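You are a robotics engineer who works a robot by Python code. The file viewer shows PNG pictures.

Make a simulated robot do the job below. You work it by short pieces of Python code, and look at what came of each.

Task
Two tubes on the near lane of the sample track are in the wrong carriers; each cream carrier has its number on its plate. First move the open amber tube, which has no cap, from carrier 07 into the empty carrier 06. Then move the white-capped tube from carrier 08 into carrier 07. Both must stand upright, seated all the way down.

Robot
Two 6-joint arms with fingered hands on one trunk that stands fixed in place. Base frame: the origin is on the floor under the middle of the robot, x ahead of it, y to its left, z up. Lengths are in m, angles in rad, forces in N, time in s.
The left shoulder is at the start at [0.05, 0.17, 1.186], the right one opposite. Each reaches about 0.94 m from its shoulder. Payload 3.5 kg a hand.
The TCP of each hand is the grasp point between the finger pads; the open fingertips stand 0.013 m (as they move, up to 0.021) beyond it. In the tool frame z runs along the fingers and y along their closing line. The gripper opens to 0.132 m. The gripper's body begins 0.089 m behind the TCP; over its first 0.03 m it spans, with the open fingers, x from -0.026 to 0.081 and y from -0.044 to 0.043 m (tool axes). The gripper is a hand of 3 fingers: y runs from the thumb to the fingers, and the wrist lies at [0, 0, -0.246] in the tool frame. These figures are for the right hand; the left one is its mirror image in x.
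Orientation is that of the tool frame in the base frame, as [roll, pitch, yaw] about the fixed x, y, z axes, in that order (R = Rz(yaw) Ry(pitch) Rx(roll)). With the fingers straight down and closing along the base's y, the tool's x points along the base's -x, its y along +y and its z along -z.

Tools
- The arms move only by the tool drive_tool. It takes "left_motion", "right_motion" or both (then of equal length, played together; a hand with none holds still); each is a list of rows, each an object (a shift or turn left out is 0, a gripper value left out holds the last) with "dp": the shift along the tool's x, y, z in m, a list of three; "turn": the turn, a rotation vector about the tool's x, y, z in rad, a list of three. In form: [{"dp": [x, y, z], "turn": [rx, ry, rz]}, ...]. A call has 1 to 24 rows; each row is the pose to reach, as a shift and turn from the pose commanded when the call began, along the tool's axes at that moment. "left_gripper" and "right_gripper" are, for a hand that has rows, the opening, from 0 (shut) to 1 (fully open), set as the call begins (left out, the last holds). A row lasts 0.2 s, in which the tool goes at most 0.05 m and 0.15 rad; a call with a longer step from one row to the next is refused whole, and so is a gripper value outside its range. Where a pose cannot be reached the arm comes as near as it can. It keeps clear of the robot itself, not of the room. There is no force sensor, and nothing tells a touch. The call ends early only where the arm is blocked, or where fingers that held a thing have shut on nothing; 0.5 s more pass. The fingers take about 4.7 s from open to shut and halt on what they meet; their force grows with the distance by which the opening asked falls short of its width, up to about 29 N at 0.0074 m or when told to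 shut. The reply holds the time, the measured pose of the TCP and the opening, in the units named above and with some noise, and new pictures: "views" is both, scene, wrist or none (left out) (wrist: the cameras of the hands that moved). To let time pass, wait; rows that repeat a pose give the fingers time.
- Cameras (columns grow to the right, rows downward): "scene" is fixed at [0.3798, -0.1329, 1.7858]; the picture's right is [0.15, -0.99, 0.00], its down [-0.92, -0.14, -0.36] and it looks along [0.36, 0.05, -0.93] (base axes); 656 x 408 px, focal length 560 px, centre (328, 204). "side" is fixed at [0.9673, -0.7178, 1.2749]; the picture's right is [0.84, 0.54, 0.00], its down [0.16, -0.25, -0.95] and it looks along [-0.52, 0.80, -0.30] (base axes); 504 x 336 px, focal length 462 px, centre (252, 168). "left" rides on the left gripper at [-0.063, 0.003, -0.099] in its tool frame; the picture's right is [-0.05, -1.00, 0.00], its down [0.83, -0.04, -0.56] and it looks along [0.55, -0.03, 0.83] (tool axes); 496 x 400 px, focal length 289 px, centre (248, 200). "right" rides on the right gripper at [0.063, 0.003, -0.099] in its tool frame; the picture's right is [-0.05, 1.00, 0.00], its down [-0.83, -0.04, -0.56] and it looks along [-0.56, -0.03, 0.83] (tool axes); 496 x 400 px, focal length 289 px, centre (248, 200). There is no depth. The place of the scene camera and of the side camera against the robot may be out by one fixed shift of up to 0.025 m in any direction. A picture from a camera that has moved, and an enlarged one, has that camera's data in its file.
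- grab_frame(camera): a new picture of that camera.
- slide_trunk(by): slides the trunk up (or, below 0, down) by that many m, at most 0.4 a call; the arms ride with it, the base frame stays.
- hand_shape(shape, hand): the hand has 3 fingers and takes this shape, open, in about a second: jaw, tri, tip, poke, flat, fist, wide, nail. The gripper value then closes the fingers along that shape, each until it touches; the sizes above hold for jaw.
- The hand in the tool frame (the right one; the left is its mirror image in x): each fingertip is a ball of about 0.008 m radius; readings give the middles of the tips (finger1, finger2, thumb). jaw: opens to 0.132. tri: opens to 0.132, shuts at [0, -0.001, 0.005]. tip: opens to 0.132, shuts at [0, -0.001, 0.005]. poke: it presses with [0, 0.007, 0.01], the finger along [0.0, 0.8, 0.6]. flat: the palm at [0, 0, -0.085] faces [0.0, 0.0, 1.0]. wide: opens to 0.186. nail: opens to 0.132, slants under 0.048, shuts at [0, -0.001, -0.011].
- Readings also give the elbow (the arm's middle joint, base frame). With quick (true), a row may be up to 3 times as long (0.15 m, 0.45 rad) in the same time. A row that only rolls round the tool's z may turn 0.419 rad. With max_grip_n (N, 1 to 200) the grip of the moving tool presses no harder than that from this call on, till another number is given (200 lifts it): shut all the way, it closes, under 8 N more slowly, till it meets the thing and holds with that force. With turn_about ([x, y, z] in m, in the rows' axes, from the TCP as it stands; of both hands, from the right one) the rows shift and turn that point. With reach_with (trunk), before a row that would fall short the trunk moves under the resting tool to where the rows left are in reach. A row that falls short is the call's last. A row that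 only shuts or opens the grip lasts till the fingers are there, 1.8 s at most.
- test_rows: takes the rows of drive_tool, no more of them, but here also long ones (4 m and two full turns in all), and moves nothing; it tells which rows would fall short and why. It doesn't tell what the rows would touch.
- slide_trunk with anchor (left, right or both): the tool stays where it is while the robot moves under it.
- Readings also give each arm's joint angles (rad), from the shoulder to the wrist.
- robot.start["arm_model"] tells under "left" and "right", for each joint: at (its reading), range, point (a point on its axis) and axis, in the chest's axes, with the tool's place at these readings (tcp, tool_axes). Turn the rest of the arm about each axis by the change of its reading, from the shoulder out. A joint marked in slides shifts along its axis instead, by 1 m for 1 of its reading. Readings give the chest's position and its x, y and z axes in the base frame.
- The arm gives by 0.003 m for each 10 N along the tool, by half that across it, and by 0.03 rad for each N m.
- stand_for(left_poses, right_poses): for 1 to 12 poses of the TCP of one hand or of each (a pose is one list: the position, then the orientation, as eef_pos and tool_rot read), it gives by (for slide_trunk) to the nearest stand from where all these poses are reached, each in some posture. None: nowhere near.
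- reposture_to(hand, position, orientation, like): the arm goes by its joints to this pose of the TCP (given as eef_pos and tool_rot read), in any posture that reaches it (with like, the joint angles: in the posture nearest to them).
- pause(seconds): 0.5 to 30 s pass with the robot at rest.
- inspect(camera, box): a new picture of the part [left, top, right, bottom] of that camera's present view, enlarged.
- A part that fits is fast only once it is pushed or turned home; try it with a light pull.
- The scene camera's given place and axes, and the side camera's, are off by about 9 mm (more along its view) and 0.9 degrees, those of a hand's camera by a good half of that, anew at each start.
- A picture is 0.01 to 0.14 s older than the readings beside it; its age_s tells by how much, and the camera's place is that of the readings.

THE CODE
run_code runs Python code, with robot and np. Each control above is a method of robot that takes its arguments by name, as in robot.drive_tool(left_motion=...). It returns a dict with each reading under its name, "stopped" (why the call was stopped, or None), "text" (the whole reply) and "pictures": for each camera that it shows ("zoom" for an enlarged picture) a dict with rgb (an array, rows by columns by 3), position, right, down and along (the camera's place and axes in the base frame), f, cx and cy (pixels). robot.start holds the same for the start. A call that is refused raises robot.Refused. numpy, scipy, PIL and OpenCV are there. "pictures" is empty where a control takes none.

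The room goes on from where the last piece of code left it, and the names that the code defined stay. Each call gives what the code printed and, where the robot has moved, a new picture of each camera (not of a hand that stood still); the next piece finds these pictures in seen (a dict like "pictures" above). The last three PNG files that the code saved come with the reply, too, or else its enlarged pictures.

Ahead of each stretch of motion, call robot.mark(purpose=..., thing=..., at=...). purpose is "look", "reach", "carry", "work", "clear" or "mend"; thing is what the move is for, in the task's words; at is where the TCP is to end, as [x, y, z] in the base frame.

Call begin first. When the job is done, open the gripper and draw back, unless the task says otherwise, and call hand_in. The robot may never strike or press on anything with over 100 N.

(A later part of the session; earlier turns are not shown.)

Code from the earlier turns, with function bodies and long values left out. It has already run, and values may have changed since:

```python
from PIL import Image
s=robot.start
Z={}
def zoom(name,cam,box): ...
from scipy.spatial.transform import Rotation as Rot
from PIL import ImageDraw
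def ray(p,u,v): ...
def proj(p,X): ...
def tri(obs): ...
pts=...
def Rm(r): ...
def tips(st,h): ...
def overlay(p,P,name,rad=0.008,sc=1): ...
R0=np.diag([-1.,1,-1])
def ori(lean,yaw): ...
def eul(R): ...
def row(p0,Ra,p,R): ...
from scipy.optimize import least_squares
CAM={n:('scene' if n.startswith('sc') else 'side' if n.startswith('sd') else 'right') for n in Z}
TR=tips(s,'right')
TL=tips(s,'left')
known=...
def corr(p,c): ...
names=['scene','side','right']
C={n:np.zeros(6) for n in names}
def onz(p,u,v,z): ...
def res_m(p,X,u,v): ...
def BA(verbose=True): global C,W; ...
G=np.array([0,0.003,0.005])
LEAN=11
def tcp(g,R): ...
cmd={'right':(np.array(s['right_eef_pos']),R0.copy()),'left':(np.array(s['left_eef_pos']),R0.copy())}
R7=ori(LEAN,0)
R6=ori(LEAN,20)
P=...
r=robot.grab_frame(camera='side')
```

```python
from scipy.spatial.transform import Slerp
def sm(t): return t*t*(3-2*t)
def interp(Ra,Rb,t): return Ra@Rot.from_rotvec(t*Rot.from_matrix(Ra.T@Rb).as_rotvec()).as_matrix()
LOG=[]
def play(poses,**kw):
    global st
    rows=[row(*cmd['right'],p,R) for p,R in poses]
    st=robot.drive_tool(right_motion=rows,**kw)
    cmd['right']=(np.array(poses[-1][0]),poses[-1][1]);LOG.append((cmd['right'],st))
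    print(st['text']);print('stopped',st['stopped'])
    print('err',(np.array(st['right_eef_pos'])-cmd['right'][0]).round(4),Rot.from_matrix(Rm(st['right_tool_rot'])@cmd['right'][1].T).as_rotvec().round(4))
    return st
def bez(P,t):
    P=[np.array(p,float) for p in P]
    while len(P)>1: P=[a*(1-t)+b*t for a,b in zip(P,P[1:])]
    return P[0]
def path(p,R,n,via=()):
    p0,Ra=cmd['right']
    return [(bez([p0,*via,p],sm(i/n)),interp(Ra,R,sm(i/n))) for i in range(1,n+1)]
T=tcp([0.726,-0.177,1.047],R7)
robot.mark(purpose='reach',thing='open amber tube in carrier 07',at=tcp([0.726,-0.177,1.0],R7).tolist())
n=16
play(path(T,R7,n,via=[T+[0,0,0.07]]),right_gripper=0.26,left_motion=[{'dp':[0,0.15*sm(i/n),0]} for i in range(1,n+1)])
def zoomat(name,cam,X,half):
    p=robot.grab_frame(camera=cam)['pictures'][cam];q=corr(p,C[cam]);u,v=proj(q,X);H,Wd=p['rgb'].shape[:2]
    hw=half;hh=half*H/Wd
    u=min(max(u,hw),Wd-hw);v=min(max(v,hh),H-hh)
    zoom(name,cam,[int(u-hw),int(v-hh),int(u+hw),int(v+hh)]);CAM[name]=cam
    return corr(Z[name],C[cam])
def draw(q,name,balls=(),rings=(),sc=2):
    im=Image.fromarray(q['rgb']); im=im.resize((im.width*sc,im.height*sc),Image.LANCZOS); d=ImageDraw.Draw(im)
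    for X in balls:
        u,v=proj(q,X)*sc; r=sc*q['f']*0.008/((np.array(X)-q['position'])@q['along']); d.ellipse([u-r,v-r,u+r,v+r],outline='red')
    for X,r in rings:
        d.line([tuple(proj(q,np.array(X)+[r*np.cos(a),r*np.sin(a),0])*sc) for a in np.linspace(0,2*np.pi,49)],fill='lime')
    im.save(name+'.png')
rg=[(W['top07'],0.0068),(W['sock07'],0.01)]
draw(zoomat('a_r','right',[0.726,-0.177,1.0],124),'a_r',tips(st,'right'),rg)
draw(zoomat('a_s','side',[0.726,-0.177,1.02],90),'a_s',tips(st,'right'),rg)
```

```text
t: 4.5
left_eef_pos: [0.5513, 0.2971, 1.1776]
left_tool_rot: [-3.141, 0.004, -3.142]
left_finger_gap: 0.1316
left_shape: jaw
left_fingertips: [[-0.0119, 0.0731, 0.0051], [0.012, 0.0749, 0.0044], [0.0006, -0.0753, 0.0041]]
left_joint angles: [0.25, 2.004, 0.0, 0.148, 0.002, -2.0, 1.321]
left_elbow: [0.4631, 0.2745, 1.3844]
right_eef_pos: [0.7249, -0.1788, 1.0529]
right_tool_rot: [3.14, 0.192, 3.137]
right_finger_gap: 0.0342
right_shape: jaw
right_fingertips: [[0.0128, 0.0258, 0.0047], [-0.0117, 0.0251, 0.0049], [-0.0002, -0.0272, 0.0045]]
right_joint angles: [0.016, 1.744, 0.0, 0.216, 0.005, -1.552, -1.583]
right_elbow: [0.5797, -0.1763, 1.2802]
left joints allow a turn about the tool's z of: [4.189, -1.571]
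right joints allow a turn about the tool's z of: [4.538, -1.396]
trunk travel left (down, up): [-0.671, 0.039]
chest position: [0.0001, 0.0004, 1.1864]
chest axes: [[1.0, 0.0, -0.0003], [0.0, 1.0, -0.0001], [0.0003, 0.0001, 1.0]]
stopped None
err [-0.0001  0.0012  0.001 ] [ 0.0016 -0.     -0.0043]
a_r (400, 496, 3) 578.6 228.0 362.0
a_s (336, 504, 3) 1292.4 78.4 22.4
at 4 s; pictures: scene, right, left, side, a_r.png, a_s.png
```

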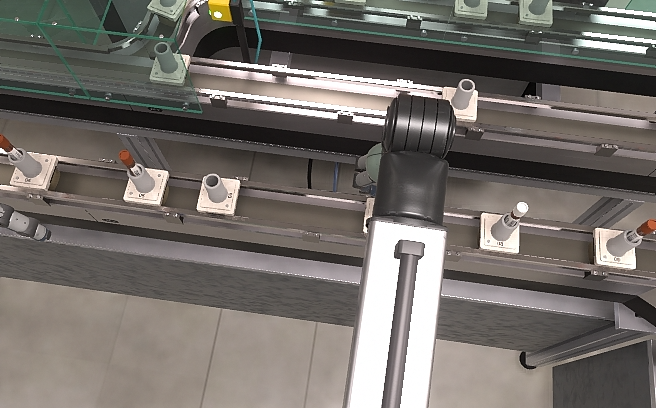

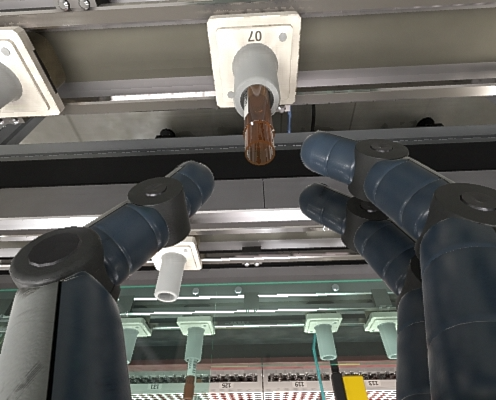

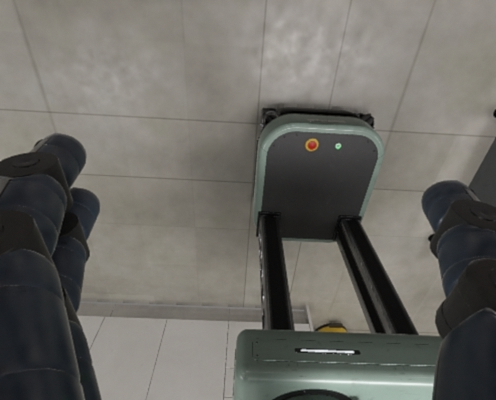

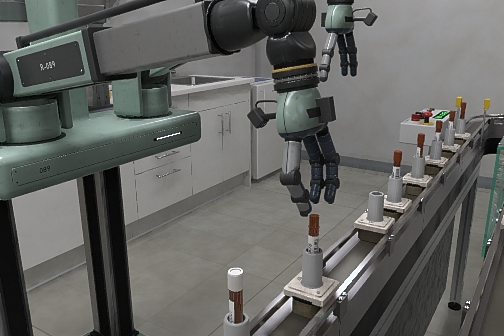

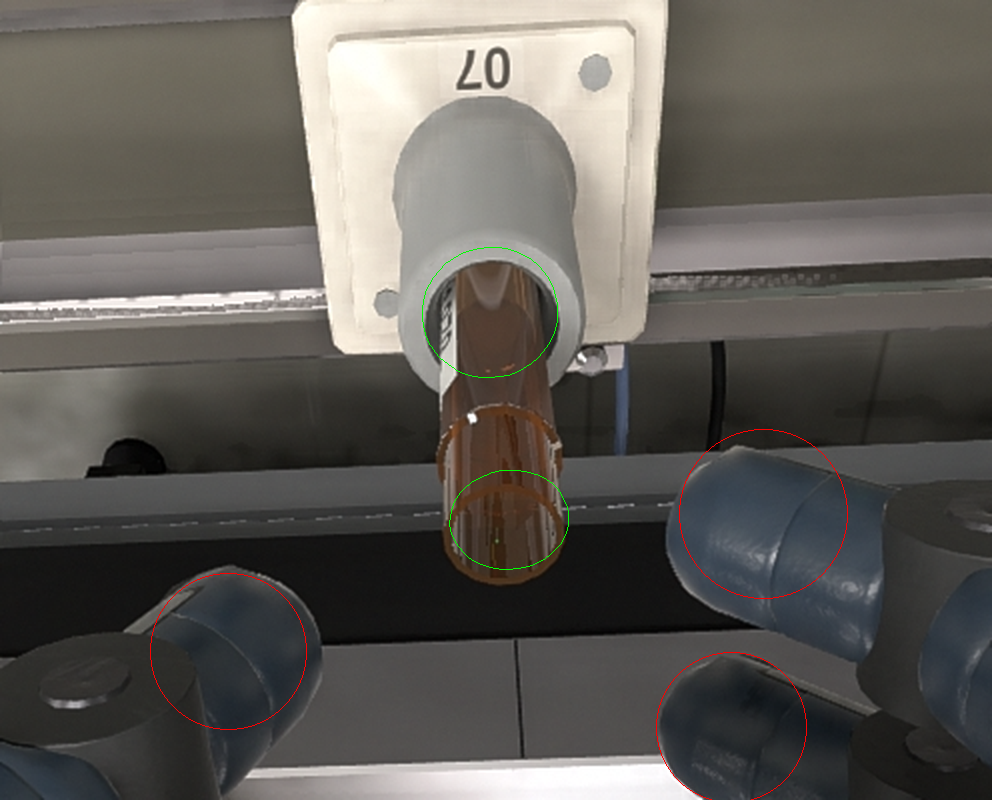

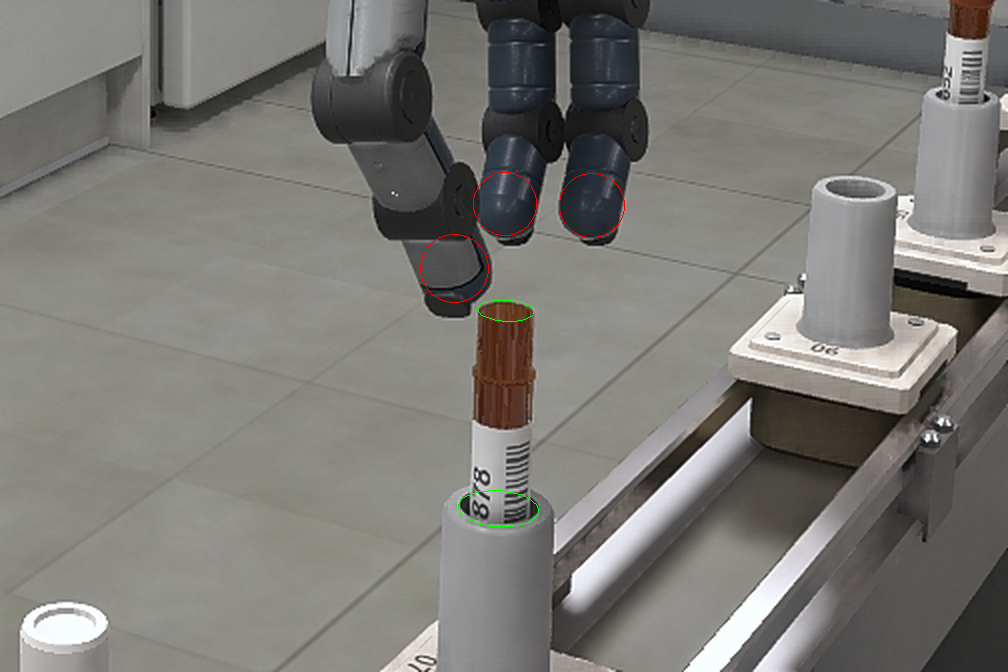

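```python
pts['top07'].append(('a_r',252,267));pts['sock07']=pts['sock07'][:2]+[('a_r',245.5,163)]
pts['riv07a'].append(('a_r',297.5,36));pts['riv07b'].append(('a_r',194,151))
def tipsn(st):
    t=np.array(st['right_fingertips']);t[:,0]=[0.012,-0.012,0]
    return [np.array(st['right_eef_pos'])+Rm(st['right_tool_rot'])@x for x in t]
T_=tipsn(st)
known+=[(T_[0],'a_r',376,265.5),(T_[1],'a_r',366.5,365),(T_[2],'a_r',117,327),(T_[0],'a_s',253,103),(T_[1],'a_s',295.5,103.5),(T_[2],'a_s',228,135.5)]
BA()
for i in range(4):
    p=robot.grab_frame(camera='right')['pictures']['right'];print(p['position'],p['along'],p['right'])
print(Z['a_r']['position'],Z['a_r']['along'])
print(Rm(st['right_tool_rot']).T@(Z['a_r']['position']-st['right_eef_pos']),Rm(s['right_tool_rot']).T@(Z['r08']['position']-s['right_eef_pos']))
```

```text
scene [-0.007  -0.0046  0.0113  0.0163  0.0127  0.0055]
side [ 0.0064  0.0021 -0.0051  0.0096 -0.0011  0.0002]
right [-0.0027  0.0026  0.0033 -0.0012 -0.0017 -0.0117]
cap08 [ 0.7265 -0.3667  1.0319] [0.0007 0.0006 0.0007]
sock08 [ 0.727  -0.3671  0.9755] [0.0007 0.0007 0.0007]
riv08a [ 0.7078 -0.3478  0.925 ] [0.0008 0.0007 0.0008]
top07 [ 0.7263 -0.177   1.0286] [0.0005 0.0005 0.0007]
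sock07 [ 0.7268 -0.1774  0.9755] [0.0006 0.0005 0.0007]
riv07a [ 0.7079 -0.1582  0.9251] [0.0006 0.0006 0.0008]
riv07b [ 0.7458 -0.1963  0.925 ] [0.0006 0.0006 0.0008]
sock06 [0.726  0.0993 0.9757] [0.0007 0.001  0.0007]
riv06a [0.7076 0.0796 0.9252] [0.0007 0.001  0.0008]
riv08b [ 0.7459 -0.3861  0.9251] [0.001  0.0008 0.0008]
sockF [ 0.9639 -0.2893  0.9757] [0.0013 0.0008 0.0007]
rivFa [ 0.9444 -0.27    0.9251] [0.0013 0.0009 0.0008]
cap05 [0.7255 0.2221 1.0314] [0.0007 0.0012 0.0008]
sock05 [0.7258 0.222  0.9756] [0.0008 0.0013 0.0007]
riv06b [0.7448 0.1193 0.9251] [0.0009 0.0014 0.0008]
riv05a [0.7068 0.2408 0.9251] [0.0009 0.0014 0.0008]
riv05b [0.7448 0.203  0.9251] [0.0009 0.0013 0.0008]
[('sock08', 'sc08', [-0.3, 0.7]), ('sock08', 'r08', [-0.0, 1.2]), ('tip', 't4', [-1.2, -0.8]), ('tip', 't4', [-0.3, -1.2]), ('tip', 't6', [0.8, 0.2]), ('tip', 't6', [1.0, 0.1]), ('tip', 't1', [-0.4, 0.7]), ('tip', 't2', [-0.5, -1.5]), ('tip', 't7', [-0.7, 1.0]), ('tip', 'a_r', [0.9, -0.6])]
[ 0.6445 -0.1765  1.1383] [ 0.703  -0.0284 -0.7107] [0.0537 0.9985 0.0132]
[ 0.6445 -0.1765  1.1383] [ 0.703  -0.0284 -0.7107] [0.0537 0.9985 0.0132]
[ 0.6445 -0.1765  1.1383] [ 0.703  -0.0284 -0.7107] [0.0537 0.9985 0.0132]
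[ 0.6445 -0.1765  1.1383] [ 0.703  -0.0284 -0.7107] [0.0537 0.9985 0.0132]
[ 0.6445 -0.1765  1.1383] [ 0.703  -0.0284 -0.7107]
[ 0.06263591  0.00208868 -0.09917152] [ 0.06339803  0.00327801 -0.10050196]
at 4 s; pictures: none, as the robot has not moved
```

```python
OFF=np.array([0,0.0007,0.001])
g7=np.array([0.7266,-0.1772,1.001])
play(path(tcp(g7-OFF,R7),R7,5))
play([cmd['right']],right_gripper=0,max_grip_n=8)
rg=[(W['top07'],0.0068),(W['sock07'],0.01)]
draw(zoomat('b_r','right',[0.726,-0.177,0.99],124),'b_r',tips(st,'right'),rg)
draw(zoomat('b_s','side',[0.726,-0.177,0.99],80),'b_s',tips(st,'right'),rg)
```

```text
t: 6.0
left_eef_pos: [0.5513, 0.2972, 1.1776]
left_tool_rot: [-3.141, 0.004, -3.142]
left_finger_gap: 0.1316
left_shape: jaw
left_fingertips: [[-0.0119, 0.0731, 0.0051], [0.012, 0.0749, 0.0044], [0.0006, -0.0753, 0.0041]]
left_joint angles: [0.25, 2.004, 0.0, 0.148, 0.002, -2.0, 1.321]
left_elbow: [0.4631, 0.2745, 1.3844]
right_eef_pos: [0.7256, -0.1804, 1.0065]
right_tool_rot: [3.14, 0.192, 3.137]
right_finger_gap: 0.0342
right_shape: jaw
right_fingertips: [[0.0128, 0.0258, 0.0047], [-0.0117, 0.0251, 0.0049], [-0.0002, -0.0272, 0.0045]]
right_joint angles: [0.017, 1.672, 0.0, 0.211, 0.005, -1.48, -1.585]
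right_elbow: [0.5766, -0.1787, 1.2384]
right joints allow a turn about the tool's z of: [4.538, -1.396]
trunk travel left (down, up): [-0.671, 0.039]
chest position: [0.0001, 0.0004, 1.1864]
chest axes: [[1.0, 0.0, -0.0003], [0.0, 1.0, -0.0001], [0.0003, 0.0001, 1.0]]
stopped None
err [-0.      0.0005  0.0016] [ 0.0016 -0.     -0.0043]
t: 7.8
left_eef_pos: [0.5512, 0.2972, 1.1776]
left_tool_rot: [-3.141, 0.004, -3.142]
left_finger_gap: 0.1316
left_shape: jaw
left_fingertips: [[-0.0119, 0.0731, 0.0051], [0.012, 0.0749, 0.0044], [0.0006, -0.0753, 0.0041]]
left_joint angles: [0.25, 2.004, 0.0, 0.148, 0.002, -2.0, 1.321]
left_elbow: [0.4631, 0.2745, 1.3844]
right_eef_pos: [0.7257, -0.1801, 1.0067]
right_tool_rot: [3.138, 0.192, 3.137]
right_finger_gap: 0.0039
right_shape: jaw
right_fingertips: [[0.0126, 0.0121, 0.0061], [-0.0121, 0.0109, 0.0044], [0.0, -0.0104, 0.0041]]
right_joint angles: [0.017, 1.672, 0.0, 0.211, 0.005, -1.48, -1.585]
right_elbow: [0.5782, -0.1815, 1.2415]
right joints allow a turn about the tool's z of: [4.538, -1.396]
trunk travel left (down, up): [-0.671, 0.039]
chest position: [0.0001, 0.0004, 1.1864]
chest axes: [[1.0, 0.0, -0.0003], [0.0, 1.0, -0.0001], [0.0003, 0.0001, 1.0]]
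stopped None
err [0.0001 0.0008 0.0018] [ 0.0035 -0.     -0.0039]
b_r (400, 496, 3) 578.6 220.0 286.0
b_s (336, 504, 3) 1449.4 60.4 -59.7
at 8 s; pictures: scene, right, side, b_r.png, b_s.png
```

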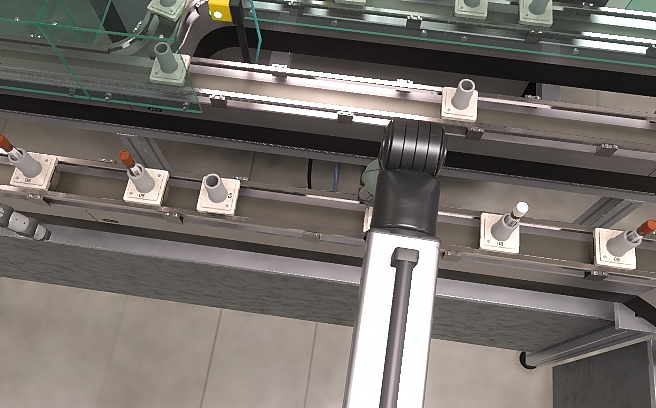

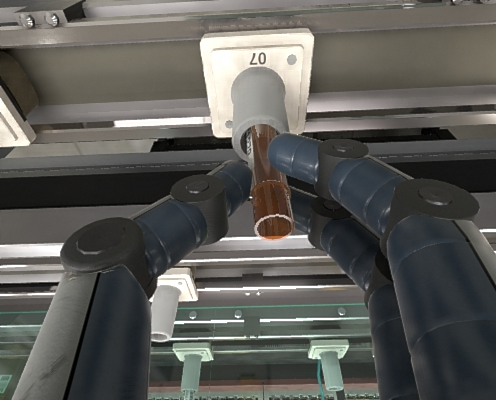

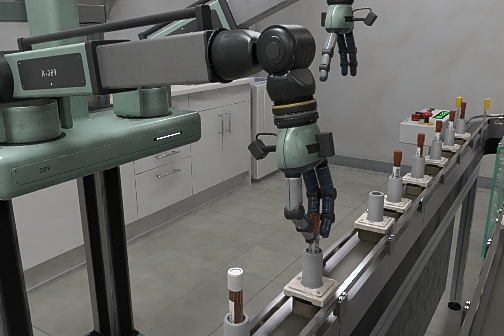

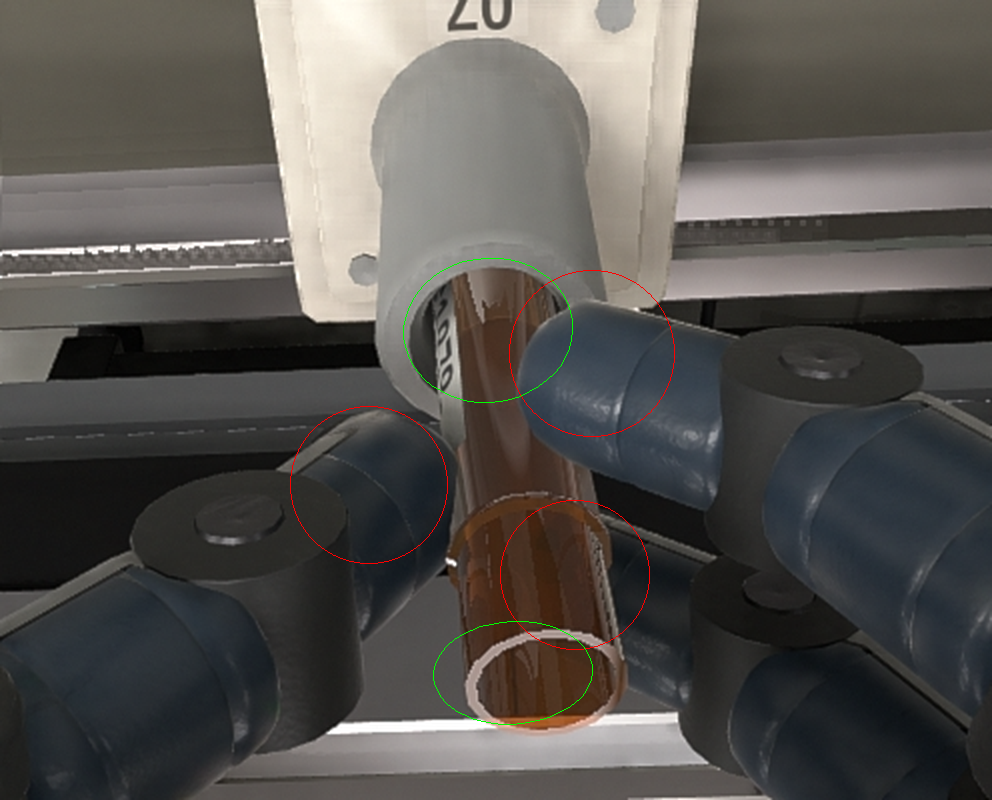

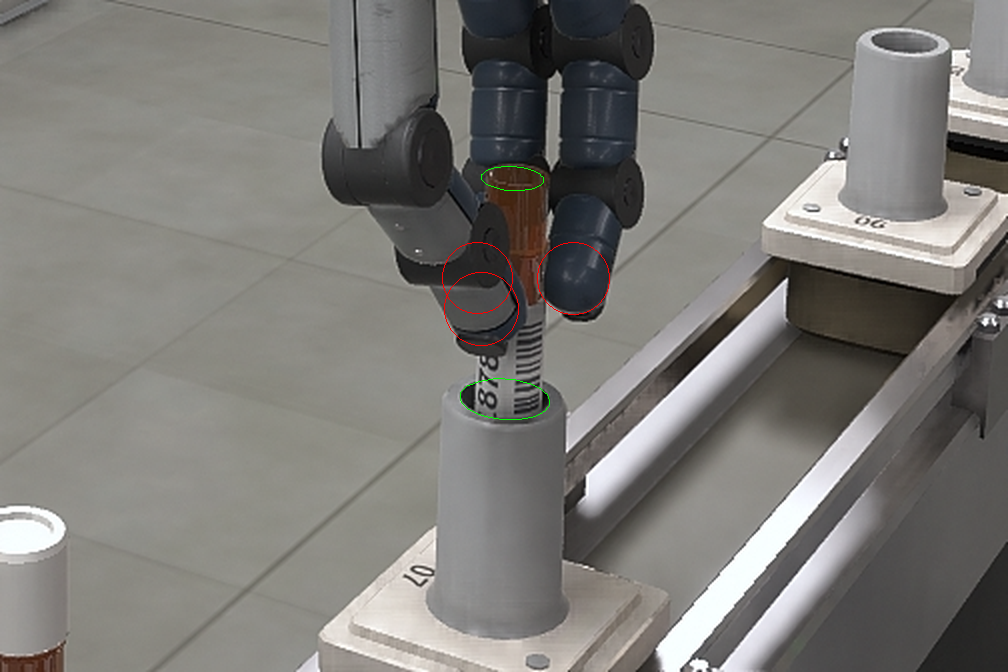

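```python
robot.mark(purpose='carry',thing='open amber tube into carrier 06',at=tcp([0.726,0.099,1.001],R6).tolist())
play(path(cmd['right'][0]+[0,-0.0005,0.072],R7,8))
rg=[(W['top07']+[0,0,0.072],0.0068),(W['top07']+[0,0,0.072-0.1],0.0068),(W['sock07'],0.01)]
draw(zoomat('c_r','right',[0.726,-0.177,1.04],160),'c_r',[],rg)
draw(zoomat('c_s','side',[0.726,-0.177,1.035],90),'c_s',[],rg)
```

```text
t: 9.8
left_eef_pos: [0.5512, 0.2972, 1.1776]
left_tool_rot: [-3.141, 0.004, -3.142]
left_finger_gap: 0.1316
left_shape: jaw
left_fingertips: [[-0.0119, 0.0731, 0.0051], [0.012, 0.0749, 0.0044], [0.0006, -0.0753, 0.0041]]
left_joint angles: [0.25, 2.004, 0.0, 0.148, 0.002, -2.0, 1.321]
left_elbow: [0.4631, 0.2745, 1.3844]
right_eef_pos: [0.7273, -0.1806, 1.078]
right_tool_rot: [3.14, 0.192, 3.137]
right_finger_gap: 0.003
right_shape: jaw
right_fingertips: [[0.0126, 0.0121, 0.0061], [-0.0121, 0.0094, 0.0049], [0.0, -0.0104, 0.0041]]
right_joint angles: [0.017, 1.784, 0.0, 0.223, 0.005, -1.592, -1.585]
right_elbow: [0.5826, -0.182, 1.2993]
right joints allow a turn about the tool's z of: [4.538, -1.396]
trunk travel left (down, up): [-0.671, 0.039]
chest position: [0.0001, 0.0003, 1.1864]
chest axes: [[1.0, 0.0, -0.0003], [0.0, 1.0, -0.0001], [0.0003, 0.0001, 1.0]]
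stopped None
err [0.0017 0.0008 0.0011] [ 0.0016 -0.     -0.0043]
c_r (400, 496, 3) 448.4 226.3 305.4
c_s (336, 504, 3) 1292.4 78.4 47.6
at 10 s; pictures: scene, right, side, c_r.png, c_s.png
```

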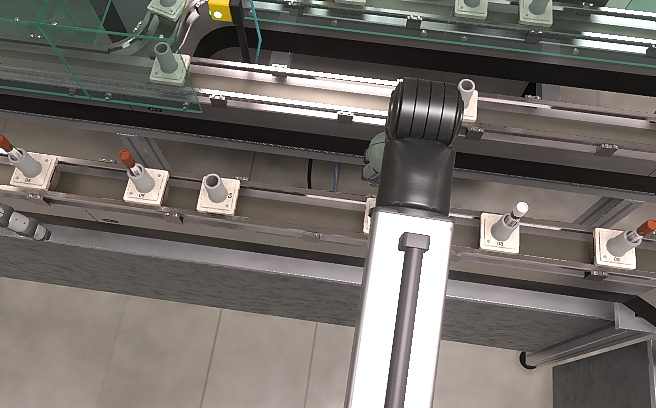

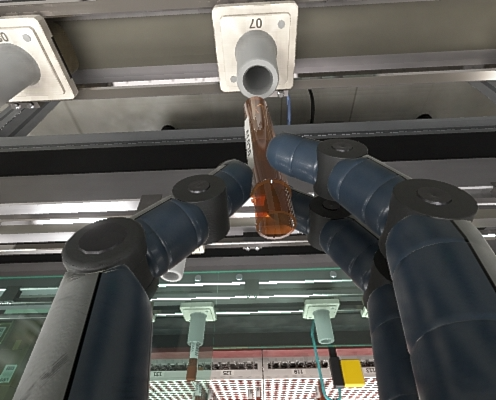

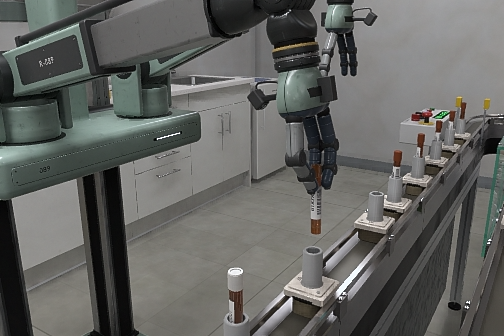

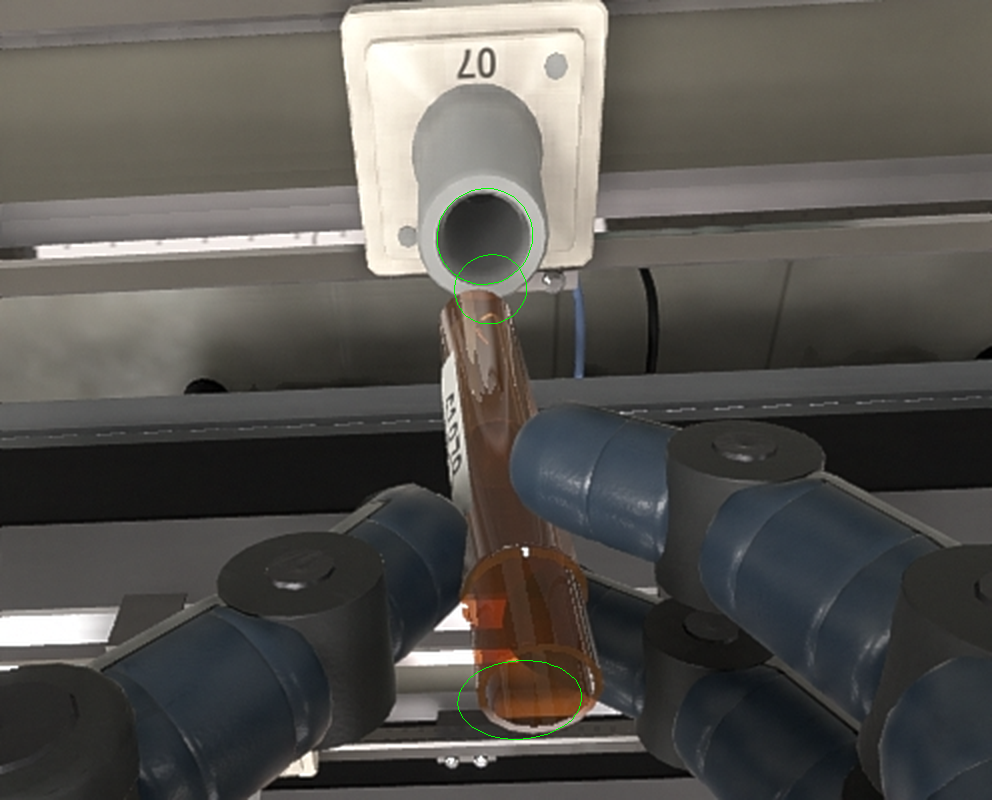

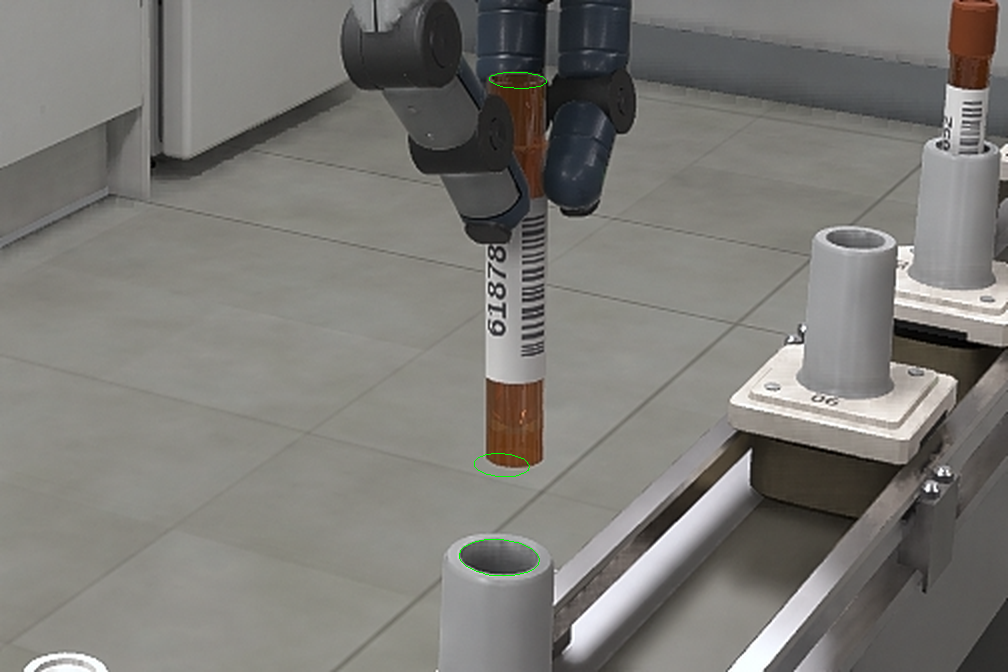

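```python
def Q(n): return corr(Z[n],C[CAM[n]])
def tri2(*o): return tri([(Q(n),u/2,v/2) for n,u,v in o])
b=tri2(('c_r',476,324),('c_s',515,456));t=tri2(('c_r',540,688),('c_s',519,81));k=tri2(('c_r',484,238),('c_s',500,557))
print(b,t,k);a=t[0]-b[0];print(np.linalg.norm(a),np.degrees(a[:2]/a[2]))
print(tri2(('b_r',546,682),('b_s',520,179)),tri2(('b_r',491,337),('b_s',505,399)))
q=zoomat('c_s2','side',[0.728,-0.177,1.0],42);draw(q,'c_s2',[],[(b[0],0.007),(k[0],0.01)])
q=zoomat('c_r2','right',[0.728,-0.177,1.0],60);draw(q,'c_r2',[],[(b[0],0.007),(k[0],0.01)])
```

```text
(array([ 0.7309, -0.1799,  1.0052]), [0.0002, 0.0002]) (array([ 0.7255, -0.1747,  1.0996]), [0.0002, 0.0002]) (array([ 0.7269, -0.1775,  0.9756]), [0.0002, 0.0002])
0.09469720164820059 [-3.27751281  3.15612345]
(array([ 0.7273, -0.1744,  1.0281]), [0.0005, 0.0005]) (array([ 0.727 , -0.1772,  0.9756]), [0.0002, 0.0002])
c_s2 (336, 504, 3) 2769.5 -120.0 -228.0
c_r2 (400, 496, 3) 1193.1 198.5 618.6
at 10 s; pictures: c_s2.png, c_r2.png
```

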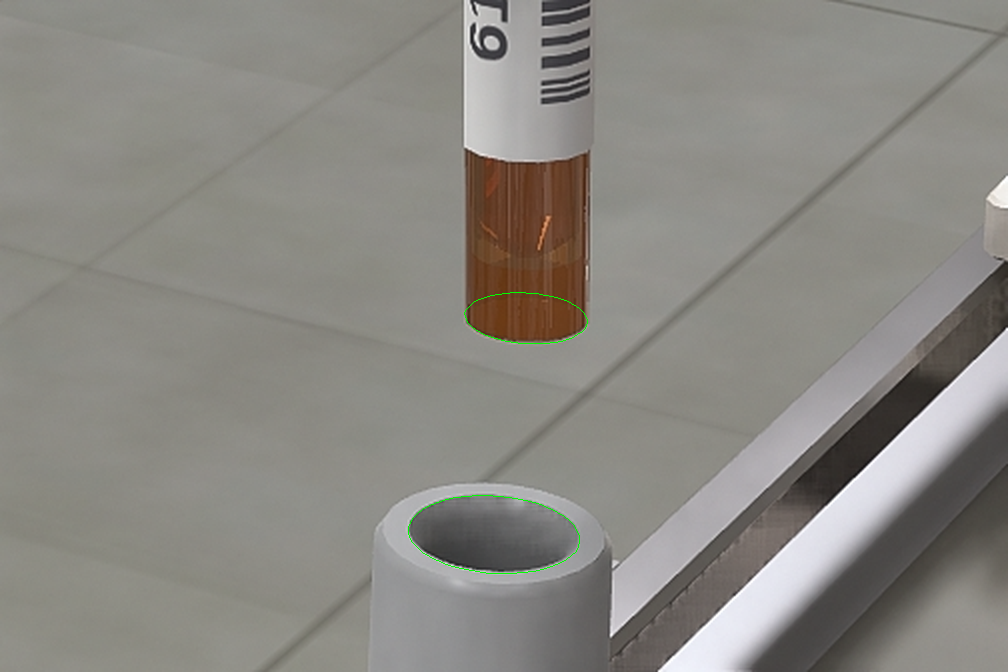

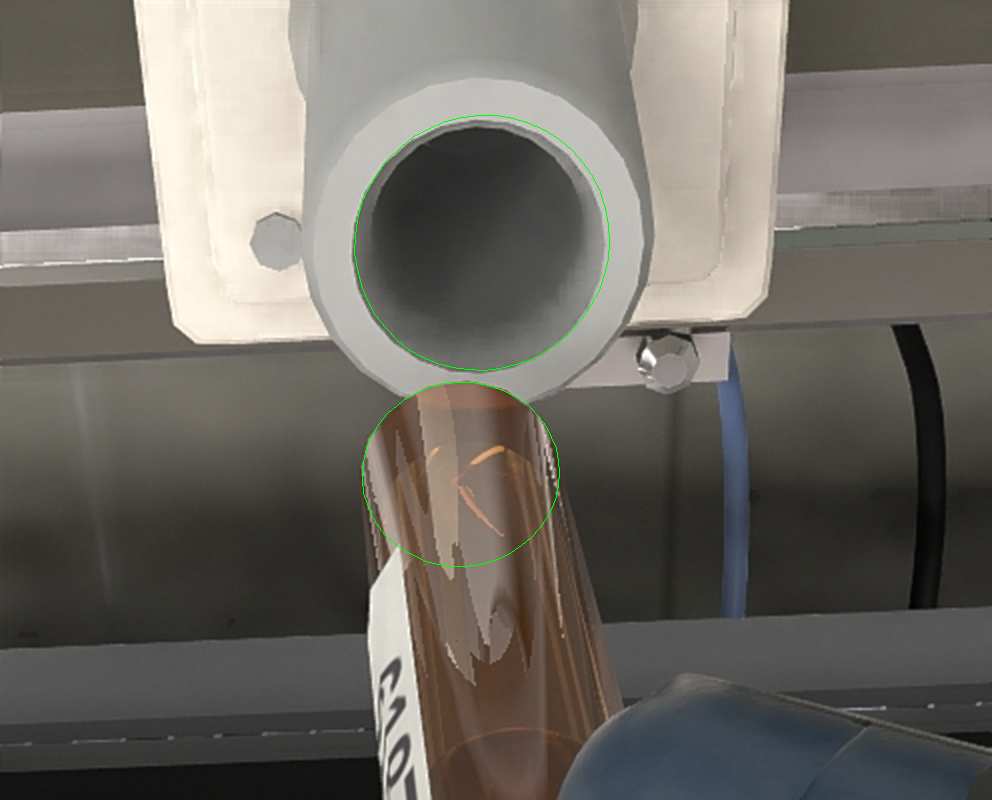

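```python
def held(b,t):
    p=np.array(st['right_eef_pos']);R=cmd['right'][1];a=(t-b)/np.linalg.norm(t-b)
    return R.T@(b-p),R.T@a
def upright(R,aT,want=(0,0,1)):
    a=R@aT;w=np.array(want,float);w/=np.linalg.norm(w);c=np.cross(a,w)
    return Rot.from_rotvec(c/np.linalg.norm(c)*np.arcsin(np.linalg.norm(c))).as_matrix()@R
bT,aT=held(b[0],t[0]);print(bT,aT)
R6=upright(R7,aT);print(R6[:,2])
S6=np.array([0.726,0.0993,0.9756])
for h in (0.025,0.018,0.012,0.005):
    T=S6+[0,0,h]-R6@bT-OFF
    print(h,T,np.linalg.norm(T-0.246*R6[:,2]-[0.0498,-0.1697,1.1872]),robot.test_rows(right_motion=[row(*cmd['right'],T,R6)])['text'])
```

```text
[0.01035704 0.0007     0.07214937] [-0.13423398  0.05491187 -0.98942707]
[ 0.13452211  0.05420219 -0.98942707]
0.025 [0.7265561  0.09389783 1.07233837] 0.7024648719512432 right hand would fall short: row 1 (row 1: joint 3 at its end (1 is at the shoulder); short by 0.012 m and 0.0 rad; no clear posture reaches the last pose from here; it does with the tool turned by [0.175, -0.192, 0.017] rad about the base axes; with reach_with the robot looks for a place from which the rows are in reach)
right fingertips at the last pose, as now bent (base frame): [[0.715, 0.107, 1.067], [0.738, 0.105, 1.071], [0.726, 0.085, 1.07]]
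0.018 [0.7265561  0.09389783 1.06533837] 0.7012177781064286 right hand would fall short: row 1 (row 1: joint 3 at its end (1 is at the shoulder); short by 0.009 m and 0.0 rad; no clear posture reaches the last pose from here; it does with the tool turned by [0.175, -0.192, 0.017] rad about the base axes; with reach_with the robot looks for a place from which the rows are in reach)
right fingertips at the last pose, as now bent (base frame): [[0.715, 0.107, 1.06], [0.739, 0.105, 1.065], [0.726, 0.085, 1.063]]
0.012 [0.7265561  0.09389783 1.05933837] 0.7002027729134566 right hand would fall short: row 1 (row 1: joint 3 at its end (1 is at the shoulder); short by 0.006 m and 0.0 rad; no clear posture reaches the last pose from here; it does with the tool turned by [0.175, -0.192, 0.017] rad about the base axes; with reach_with the robot looks for a place from which the rows are in reach)
right fingertips at the last pose, as now bent (base frame): [[0.715, 0.107, 1.054], [0.738, 0.105, 1.058], [0.726, 0.085, 1.057]]
0.005 [0.7265561  0.09389783 1.05233837] 0.6990818258278023 every row is in reach
right fingertips at the last pose, as now bent (base frame): [[0.715, 0.107, 1.047], [0.739, 0.105, 1.051], [0.726, 0.085, 1.05]]
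at 10 s; pictures: scene, side
```

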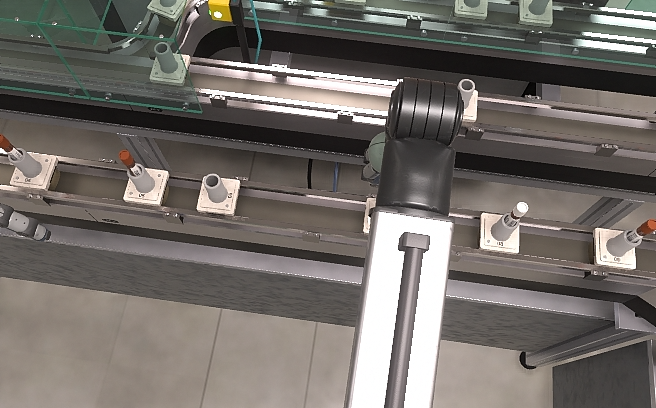

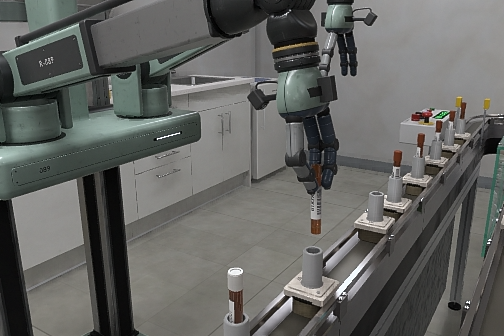

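```python
rad=np.array([0.929,0.370,0])
R6=upright(R7,aT,np.array([0,0,1])-np.tan(np.radians(1.5))*rad)
T=S6+[0,0,0.011]-R6@bT-OFF
P=path(T,R6,14,via=[T+[0,0,0.02]])
print([round(np.linalg.norm(p-0.246*R[:,2]-[0.0498,-0.1697,1.1872]),4) for p,R in P])
r=robot.test_rows(right_motion=[row(*cmd['right'],p,R) for p,R in P]);print(r['text'])
if r['text'].startswith('every'):
    play(P)
    B=np.array(st['right_eef_pos'])+R6@bT
    rg=[(B,0.007),(B+0.0947*R6@aT,0.0068),(S6,0.01)]
    draw(zoomat('d_r','right',S6+[0,0,0.065],130),'d_r',[],rg)
    draw(zoomat('d_s','side',S6+[0,0,0.045],60),'d_s',[],rg)
    draw(zoomat('d_r2','right',S6+[0,0,0.005],60),'d_r2',[],[])
```

```text
[np.float64(0.6426), np.float64(0.643), np.float64(0.645), np.float64(0.649), np.float64(0.6553), np.float64(0.6632), np.float64(0.6714), np.float64(0.6789), np.float64(0.6848), np.float64(0.6888), np.float64(0.6909), np.float64(0.6917), np.float64(0.6918), np.float64(0.6917)]
every row is in reach
right fingertips at the last pose, as now bent (base frame): [[0.713, 0.106, 1.053], [0.737, 0.104, 1.058], [0.725, 0.084, 1.056]]
t: 13.0
left_eef_pos: [0.5513, 0.2975, 1.1775]
left_tool_rot: [-3.141, 0.004, -3.142]
left_finger_gap: 0.1316
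left_shape: jaw
left_fingertips: [[-0.0119, 0.0731, 0.0051], [0.012, 0.0749, 0.0044], [0.0006, -0.0753, 0.0041]]
left_joint angles: [0.25, 2.004, 0.0, 0.148, 0.002, -2.0, 1.321]
left_elbow: [0.4631, 0.2745, 1.3844]
right_eef_pos: [0.7241, 0.0942, 1.0613]
right_tool_rot: [3.073, 0.16, 3.132]
right_finger_gap: 0.003
right_shape: jaw
right_fingertips: [[0.0126, 0.0121, 0.0061], [-0.0121, 0.0094, 0.0049], [0.0, -0.0104, 0.0041]]
right_joint angles: [-0.372, 1.744, 0.0, 0.271, 0.003, -1.567, -1.196]
right_elbow: [0.592, 0.0423, 1.2871]
right joints allow a turn about the tool's z of: [4.189, -1.745]
trunk travel left (down, up): [-0.671, 0.039]
chest position: [-0.0007, -0.0011, 1.1851]
chest axes: [[1.0, 0.0, -0.0003], [0.0, 1.0, -0.0004], [0.0003, 0.0004, 1.0]]
stopped None
err [-0.0007  0.001   0.003 ] [ 0.0031 -0.0012  0.0004]
d_r (400, 496, 3) 551.1 215.6 280.0
d_s (336, 504, 3) 1938.6 -277.2 155.4
d_r2 (400, 496, 3) 1193.1 223.3 610.3
at 13 s; pictures: scene, right, side, d_r.png, d_s.png, d_r2.png
```

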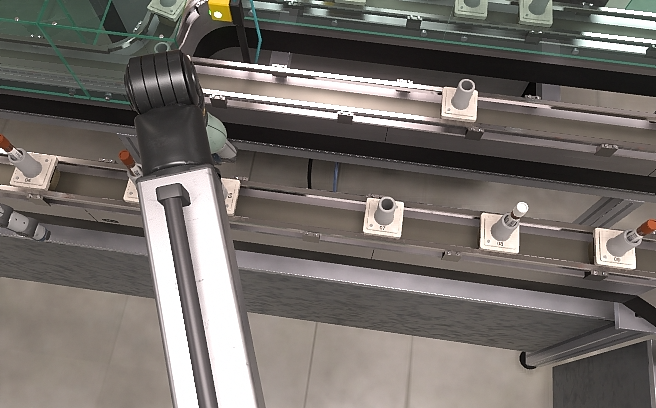

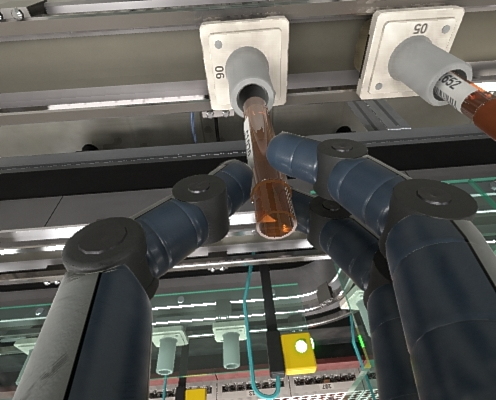

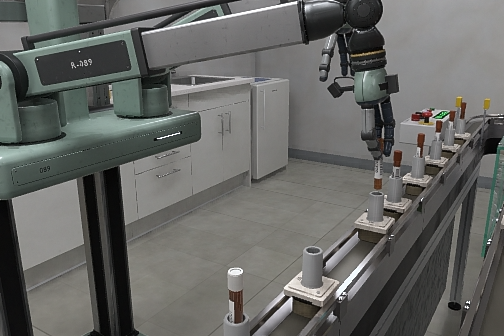

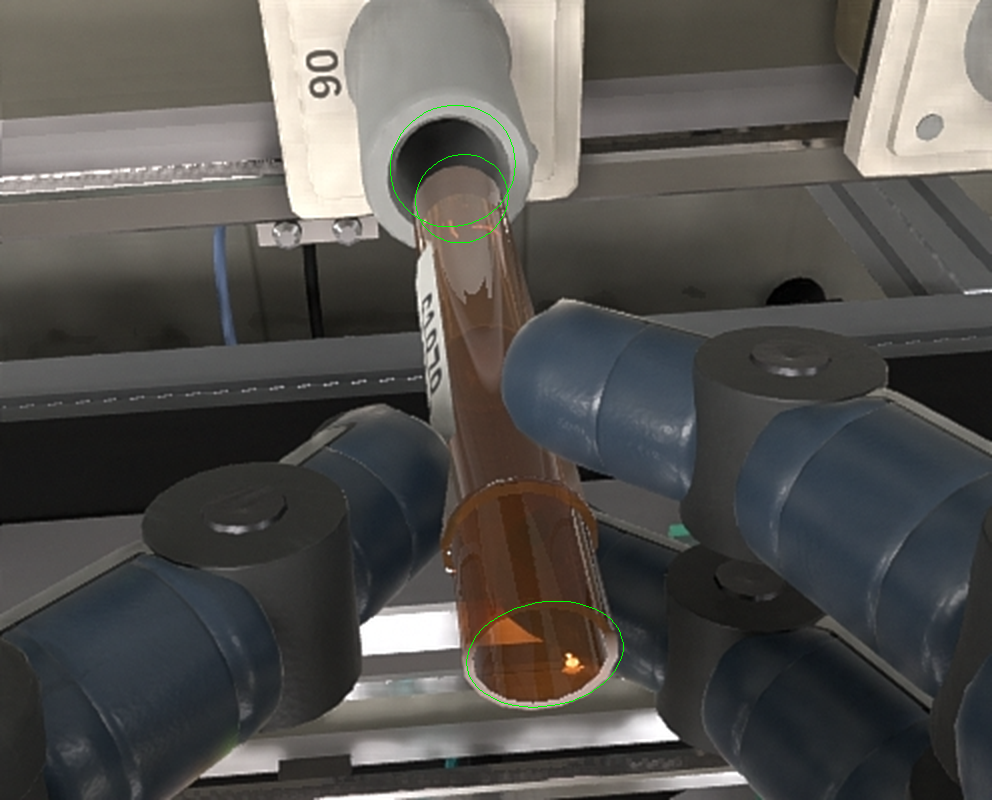

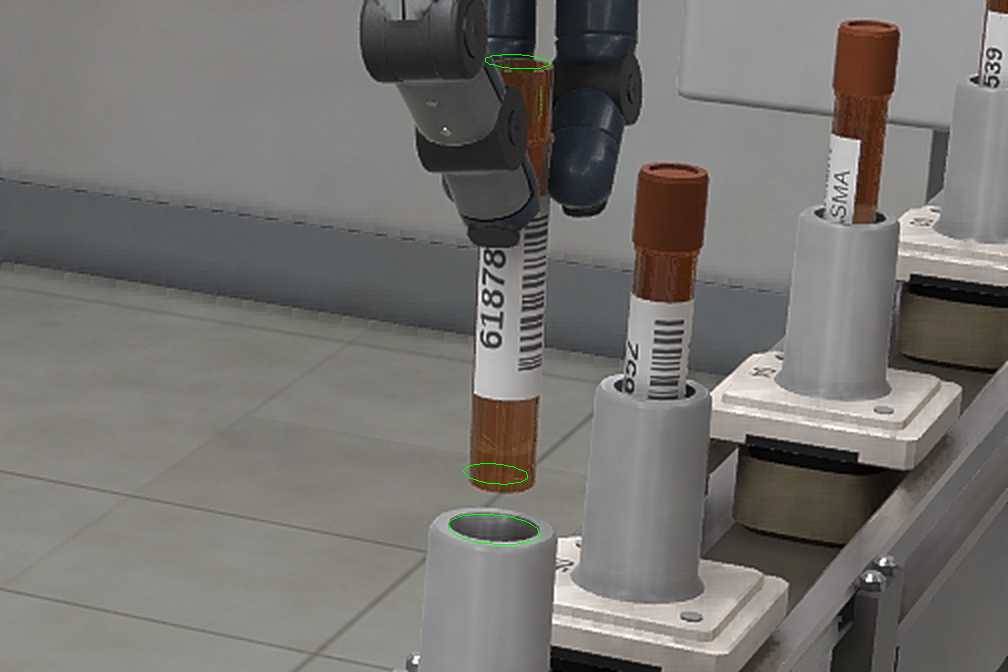

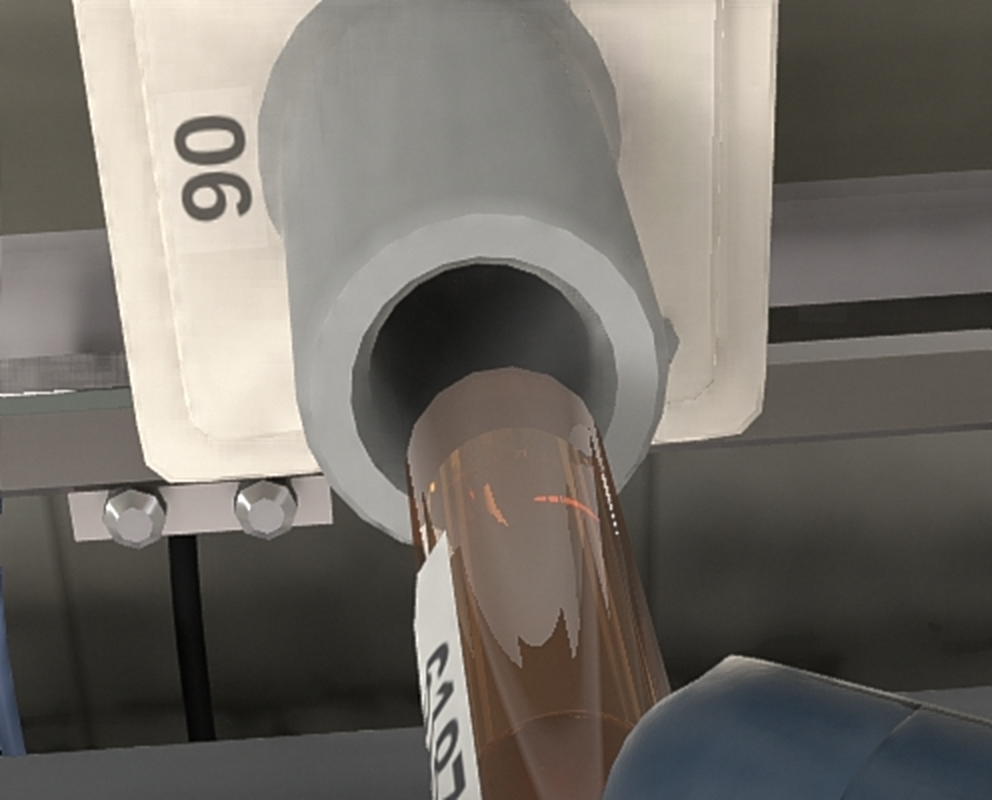

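```python
b=tri2(('d_r2',503,461),('d_s',502,481));t=tri2(('d_r',541,656),('d_s',521,64));k=tri2(('d_r2',484,385),('d_s',493,527))
print(b,t,k,b[0]-k[0]);a=t[0]-b[0];print(np.linalg.norm(a),np.degrees(a[:2]/a[2]))
draw(zoomat('d_s2','side',S6+[0,0,0.01],36),'d_s2',[],[(b[0],0.007),(k[0],0.0098)])
draw(Q('d_r2'),'d_r2',[],[(b[0],0.007),(k[0],0.0098)])
```

```text
(array([0.7272, 0.0989, 0.9875]), [0.0001, 0.0001]) (array([0.7238, 0.0985, 1.0828]), [0.0002, 0.0002]) (array([0.7263, 0.0984, 0.9766]), [0.0002, 0.0002]) [0.0009 0.0005 0.0109]
0.09536147020678734 [-2.04413064 -0.24048596]
d_s2 (336, 504, 3) 3231.0 -623.0 21.0
at 13 s; pictures: d_s2.png, d_r2.png
```

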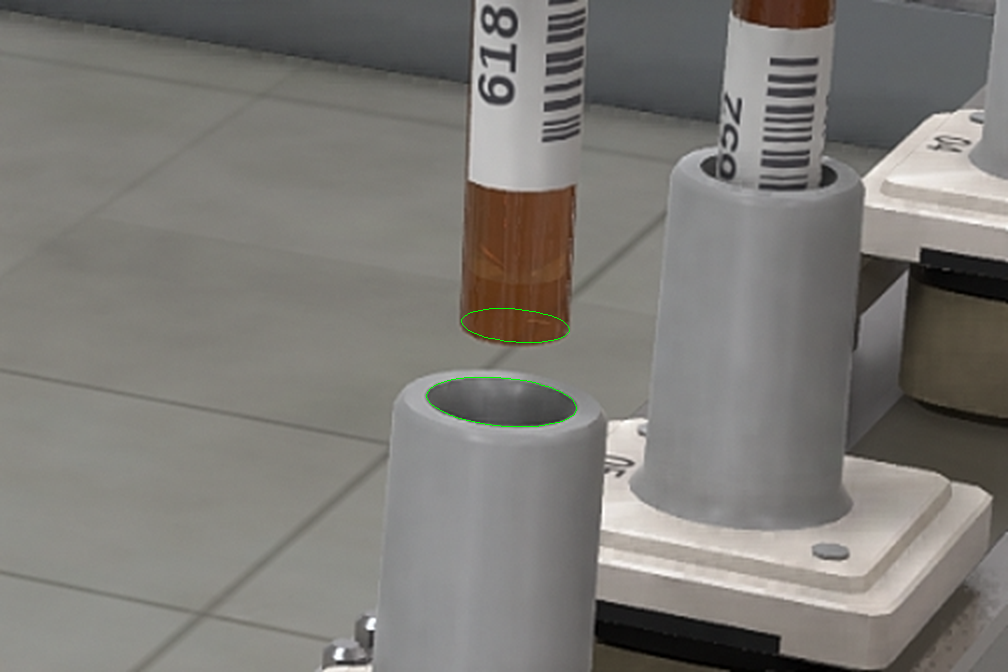

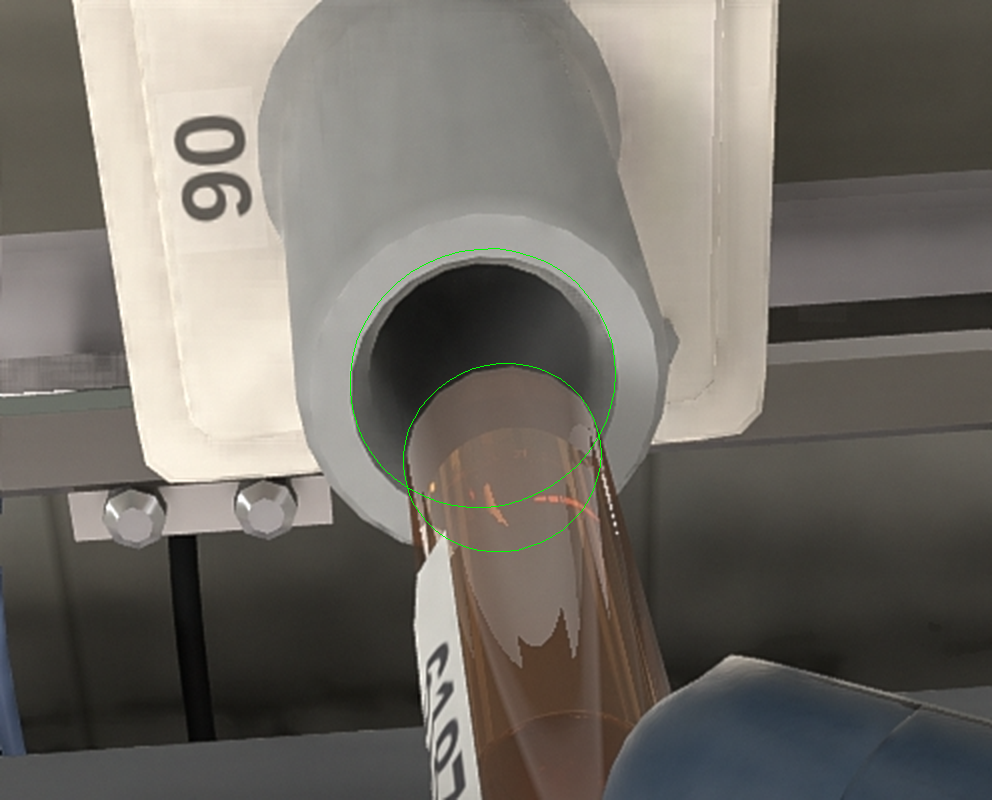

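```python
def insert(b,t,k,depth,n=10,left=0.0):
    p0,Ra=cmd['right'];bT,aT=held(b,t)
    Rb=interp(Ra,upright(Ra,aT),1-left)
    B0=p0+Ra@bT;d=k-b;P=[]
    for i in range(1,n+1):
        u=sm(i/n);R=interp(Ra,Rb,u)
        B=B0+np.array([d[0],d[1],0])*min(1,i/2)+np.array([0,0,d[2]-depth])*u
        P.append((B-R@bT,R))
    return P
P=insert(b[0]+[0.0001,0.0001,-0.0003],t[0],k[0],0.0425,left=0.2)
print([round(float(np.linalg.norm(p-0.246*R[:,2]-[0.0498,-0.1697,1.1872])),4) for p,R in P],P[-1][0])
r=robot.test_rows(right_motion=[row(*cmd['right'],p,R) for p,R in P]);print(r['text'])
S6=k[0]
if r['text'].startswith('every'):
    play(P)
    rg=[(S6+[0,0,0.0531],0.0068),(S6,0.0098)]
    draw(zoomat('e_r','right',S6+[0,0,0.015],124),'e_r',[],rg)
    draw(zoomat('e_s','side',S6+[0,0,0.015],54),'e_s',[],rg)
```

```text
[0.6912, 0.6907, 0.6908, 0.691, 0.6913, 0.6917, 0.6922, 0.6926, 0.6929, 0.6931] [0.72596271 0.0929041  1.00526288]
every row is in reach
right fingertips at the last pose, as now bent (base frame): [[0.714, 0.106, 1.0], [0.738, 0.104, 1.004], [0.726, 0.084, 1.003]]
t: 15.3
left_eef_pos: [0.5513, 0.2975, 1.1775]
left_tool_rot: [-3.141, 0.004, -3.142]
left_finger_gap: 0.1316
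left_shape: jaw
left_fingertips: [[-0.0119, 0.0731, 0.0051], [0.012, 0.0749, 0.0044], [0.0006, -0.0753, 0.0041]]
left_joint angles: [0.25, 2.004, 0.0, 0.148, 0.002, -2.0, 1.321]
left_elbow: [0.4631, 0.2745, 1.3844]
right_eef_pos: [0.7265, 0.0936, 1.0079]
right_tool_rot: [3.079, 0.134, 3.135]
right_finger_gap: 0.0027
right_shape: jaw
right_fingertips: [[0.0117, 0.0112, 0.0063], [-0.0121, 0.0094, 0.0049], [0.0, -0.0104, 0.0041]]
right_joint angles: [-0.368, 1.667, 0.0, 0.272, 0.01, -1.518, -1.199]
right_elbow: [0.5988, 0.0395, 1.2436]
right joints allow a turn about the tool's z of: [4.189, -1.745]
trunk travel left (down, up): [-0.671, 0.039]
chest position: [-0.0006, -0.0011, 1.1851]
chest axes: [[1.0, 0.0, -0.0003], [0.0, 1.0, -0.0004], [0.0003, 0.0004, 1.0]]
stopped None
err [0.0005 0.0007 0.0026] [ 0.0016 -0.0044  0.0025]
e_r (400, 496, 3) 578.6 210.0 272.0
e_s (336, 504, 3) 2154.0 -331.3 84.0
at 15 s; pictures: scene, right, side, e_r.png, e_s.png
```

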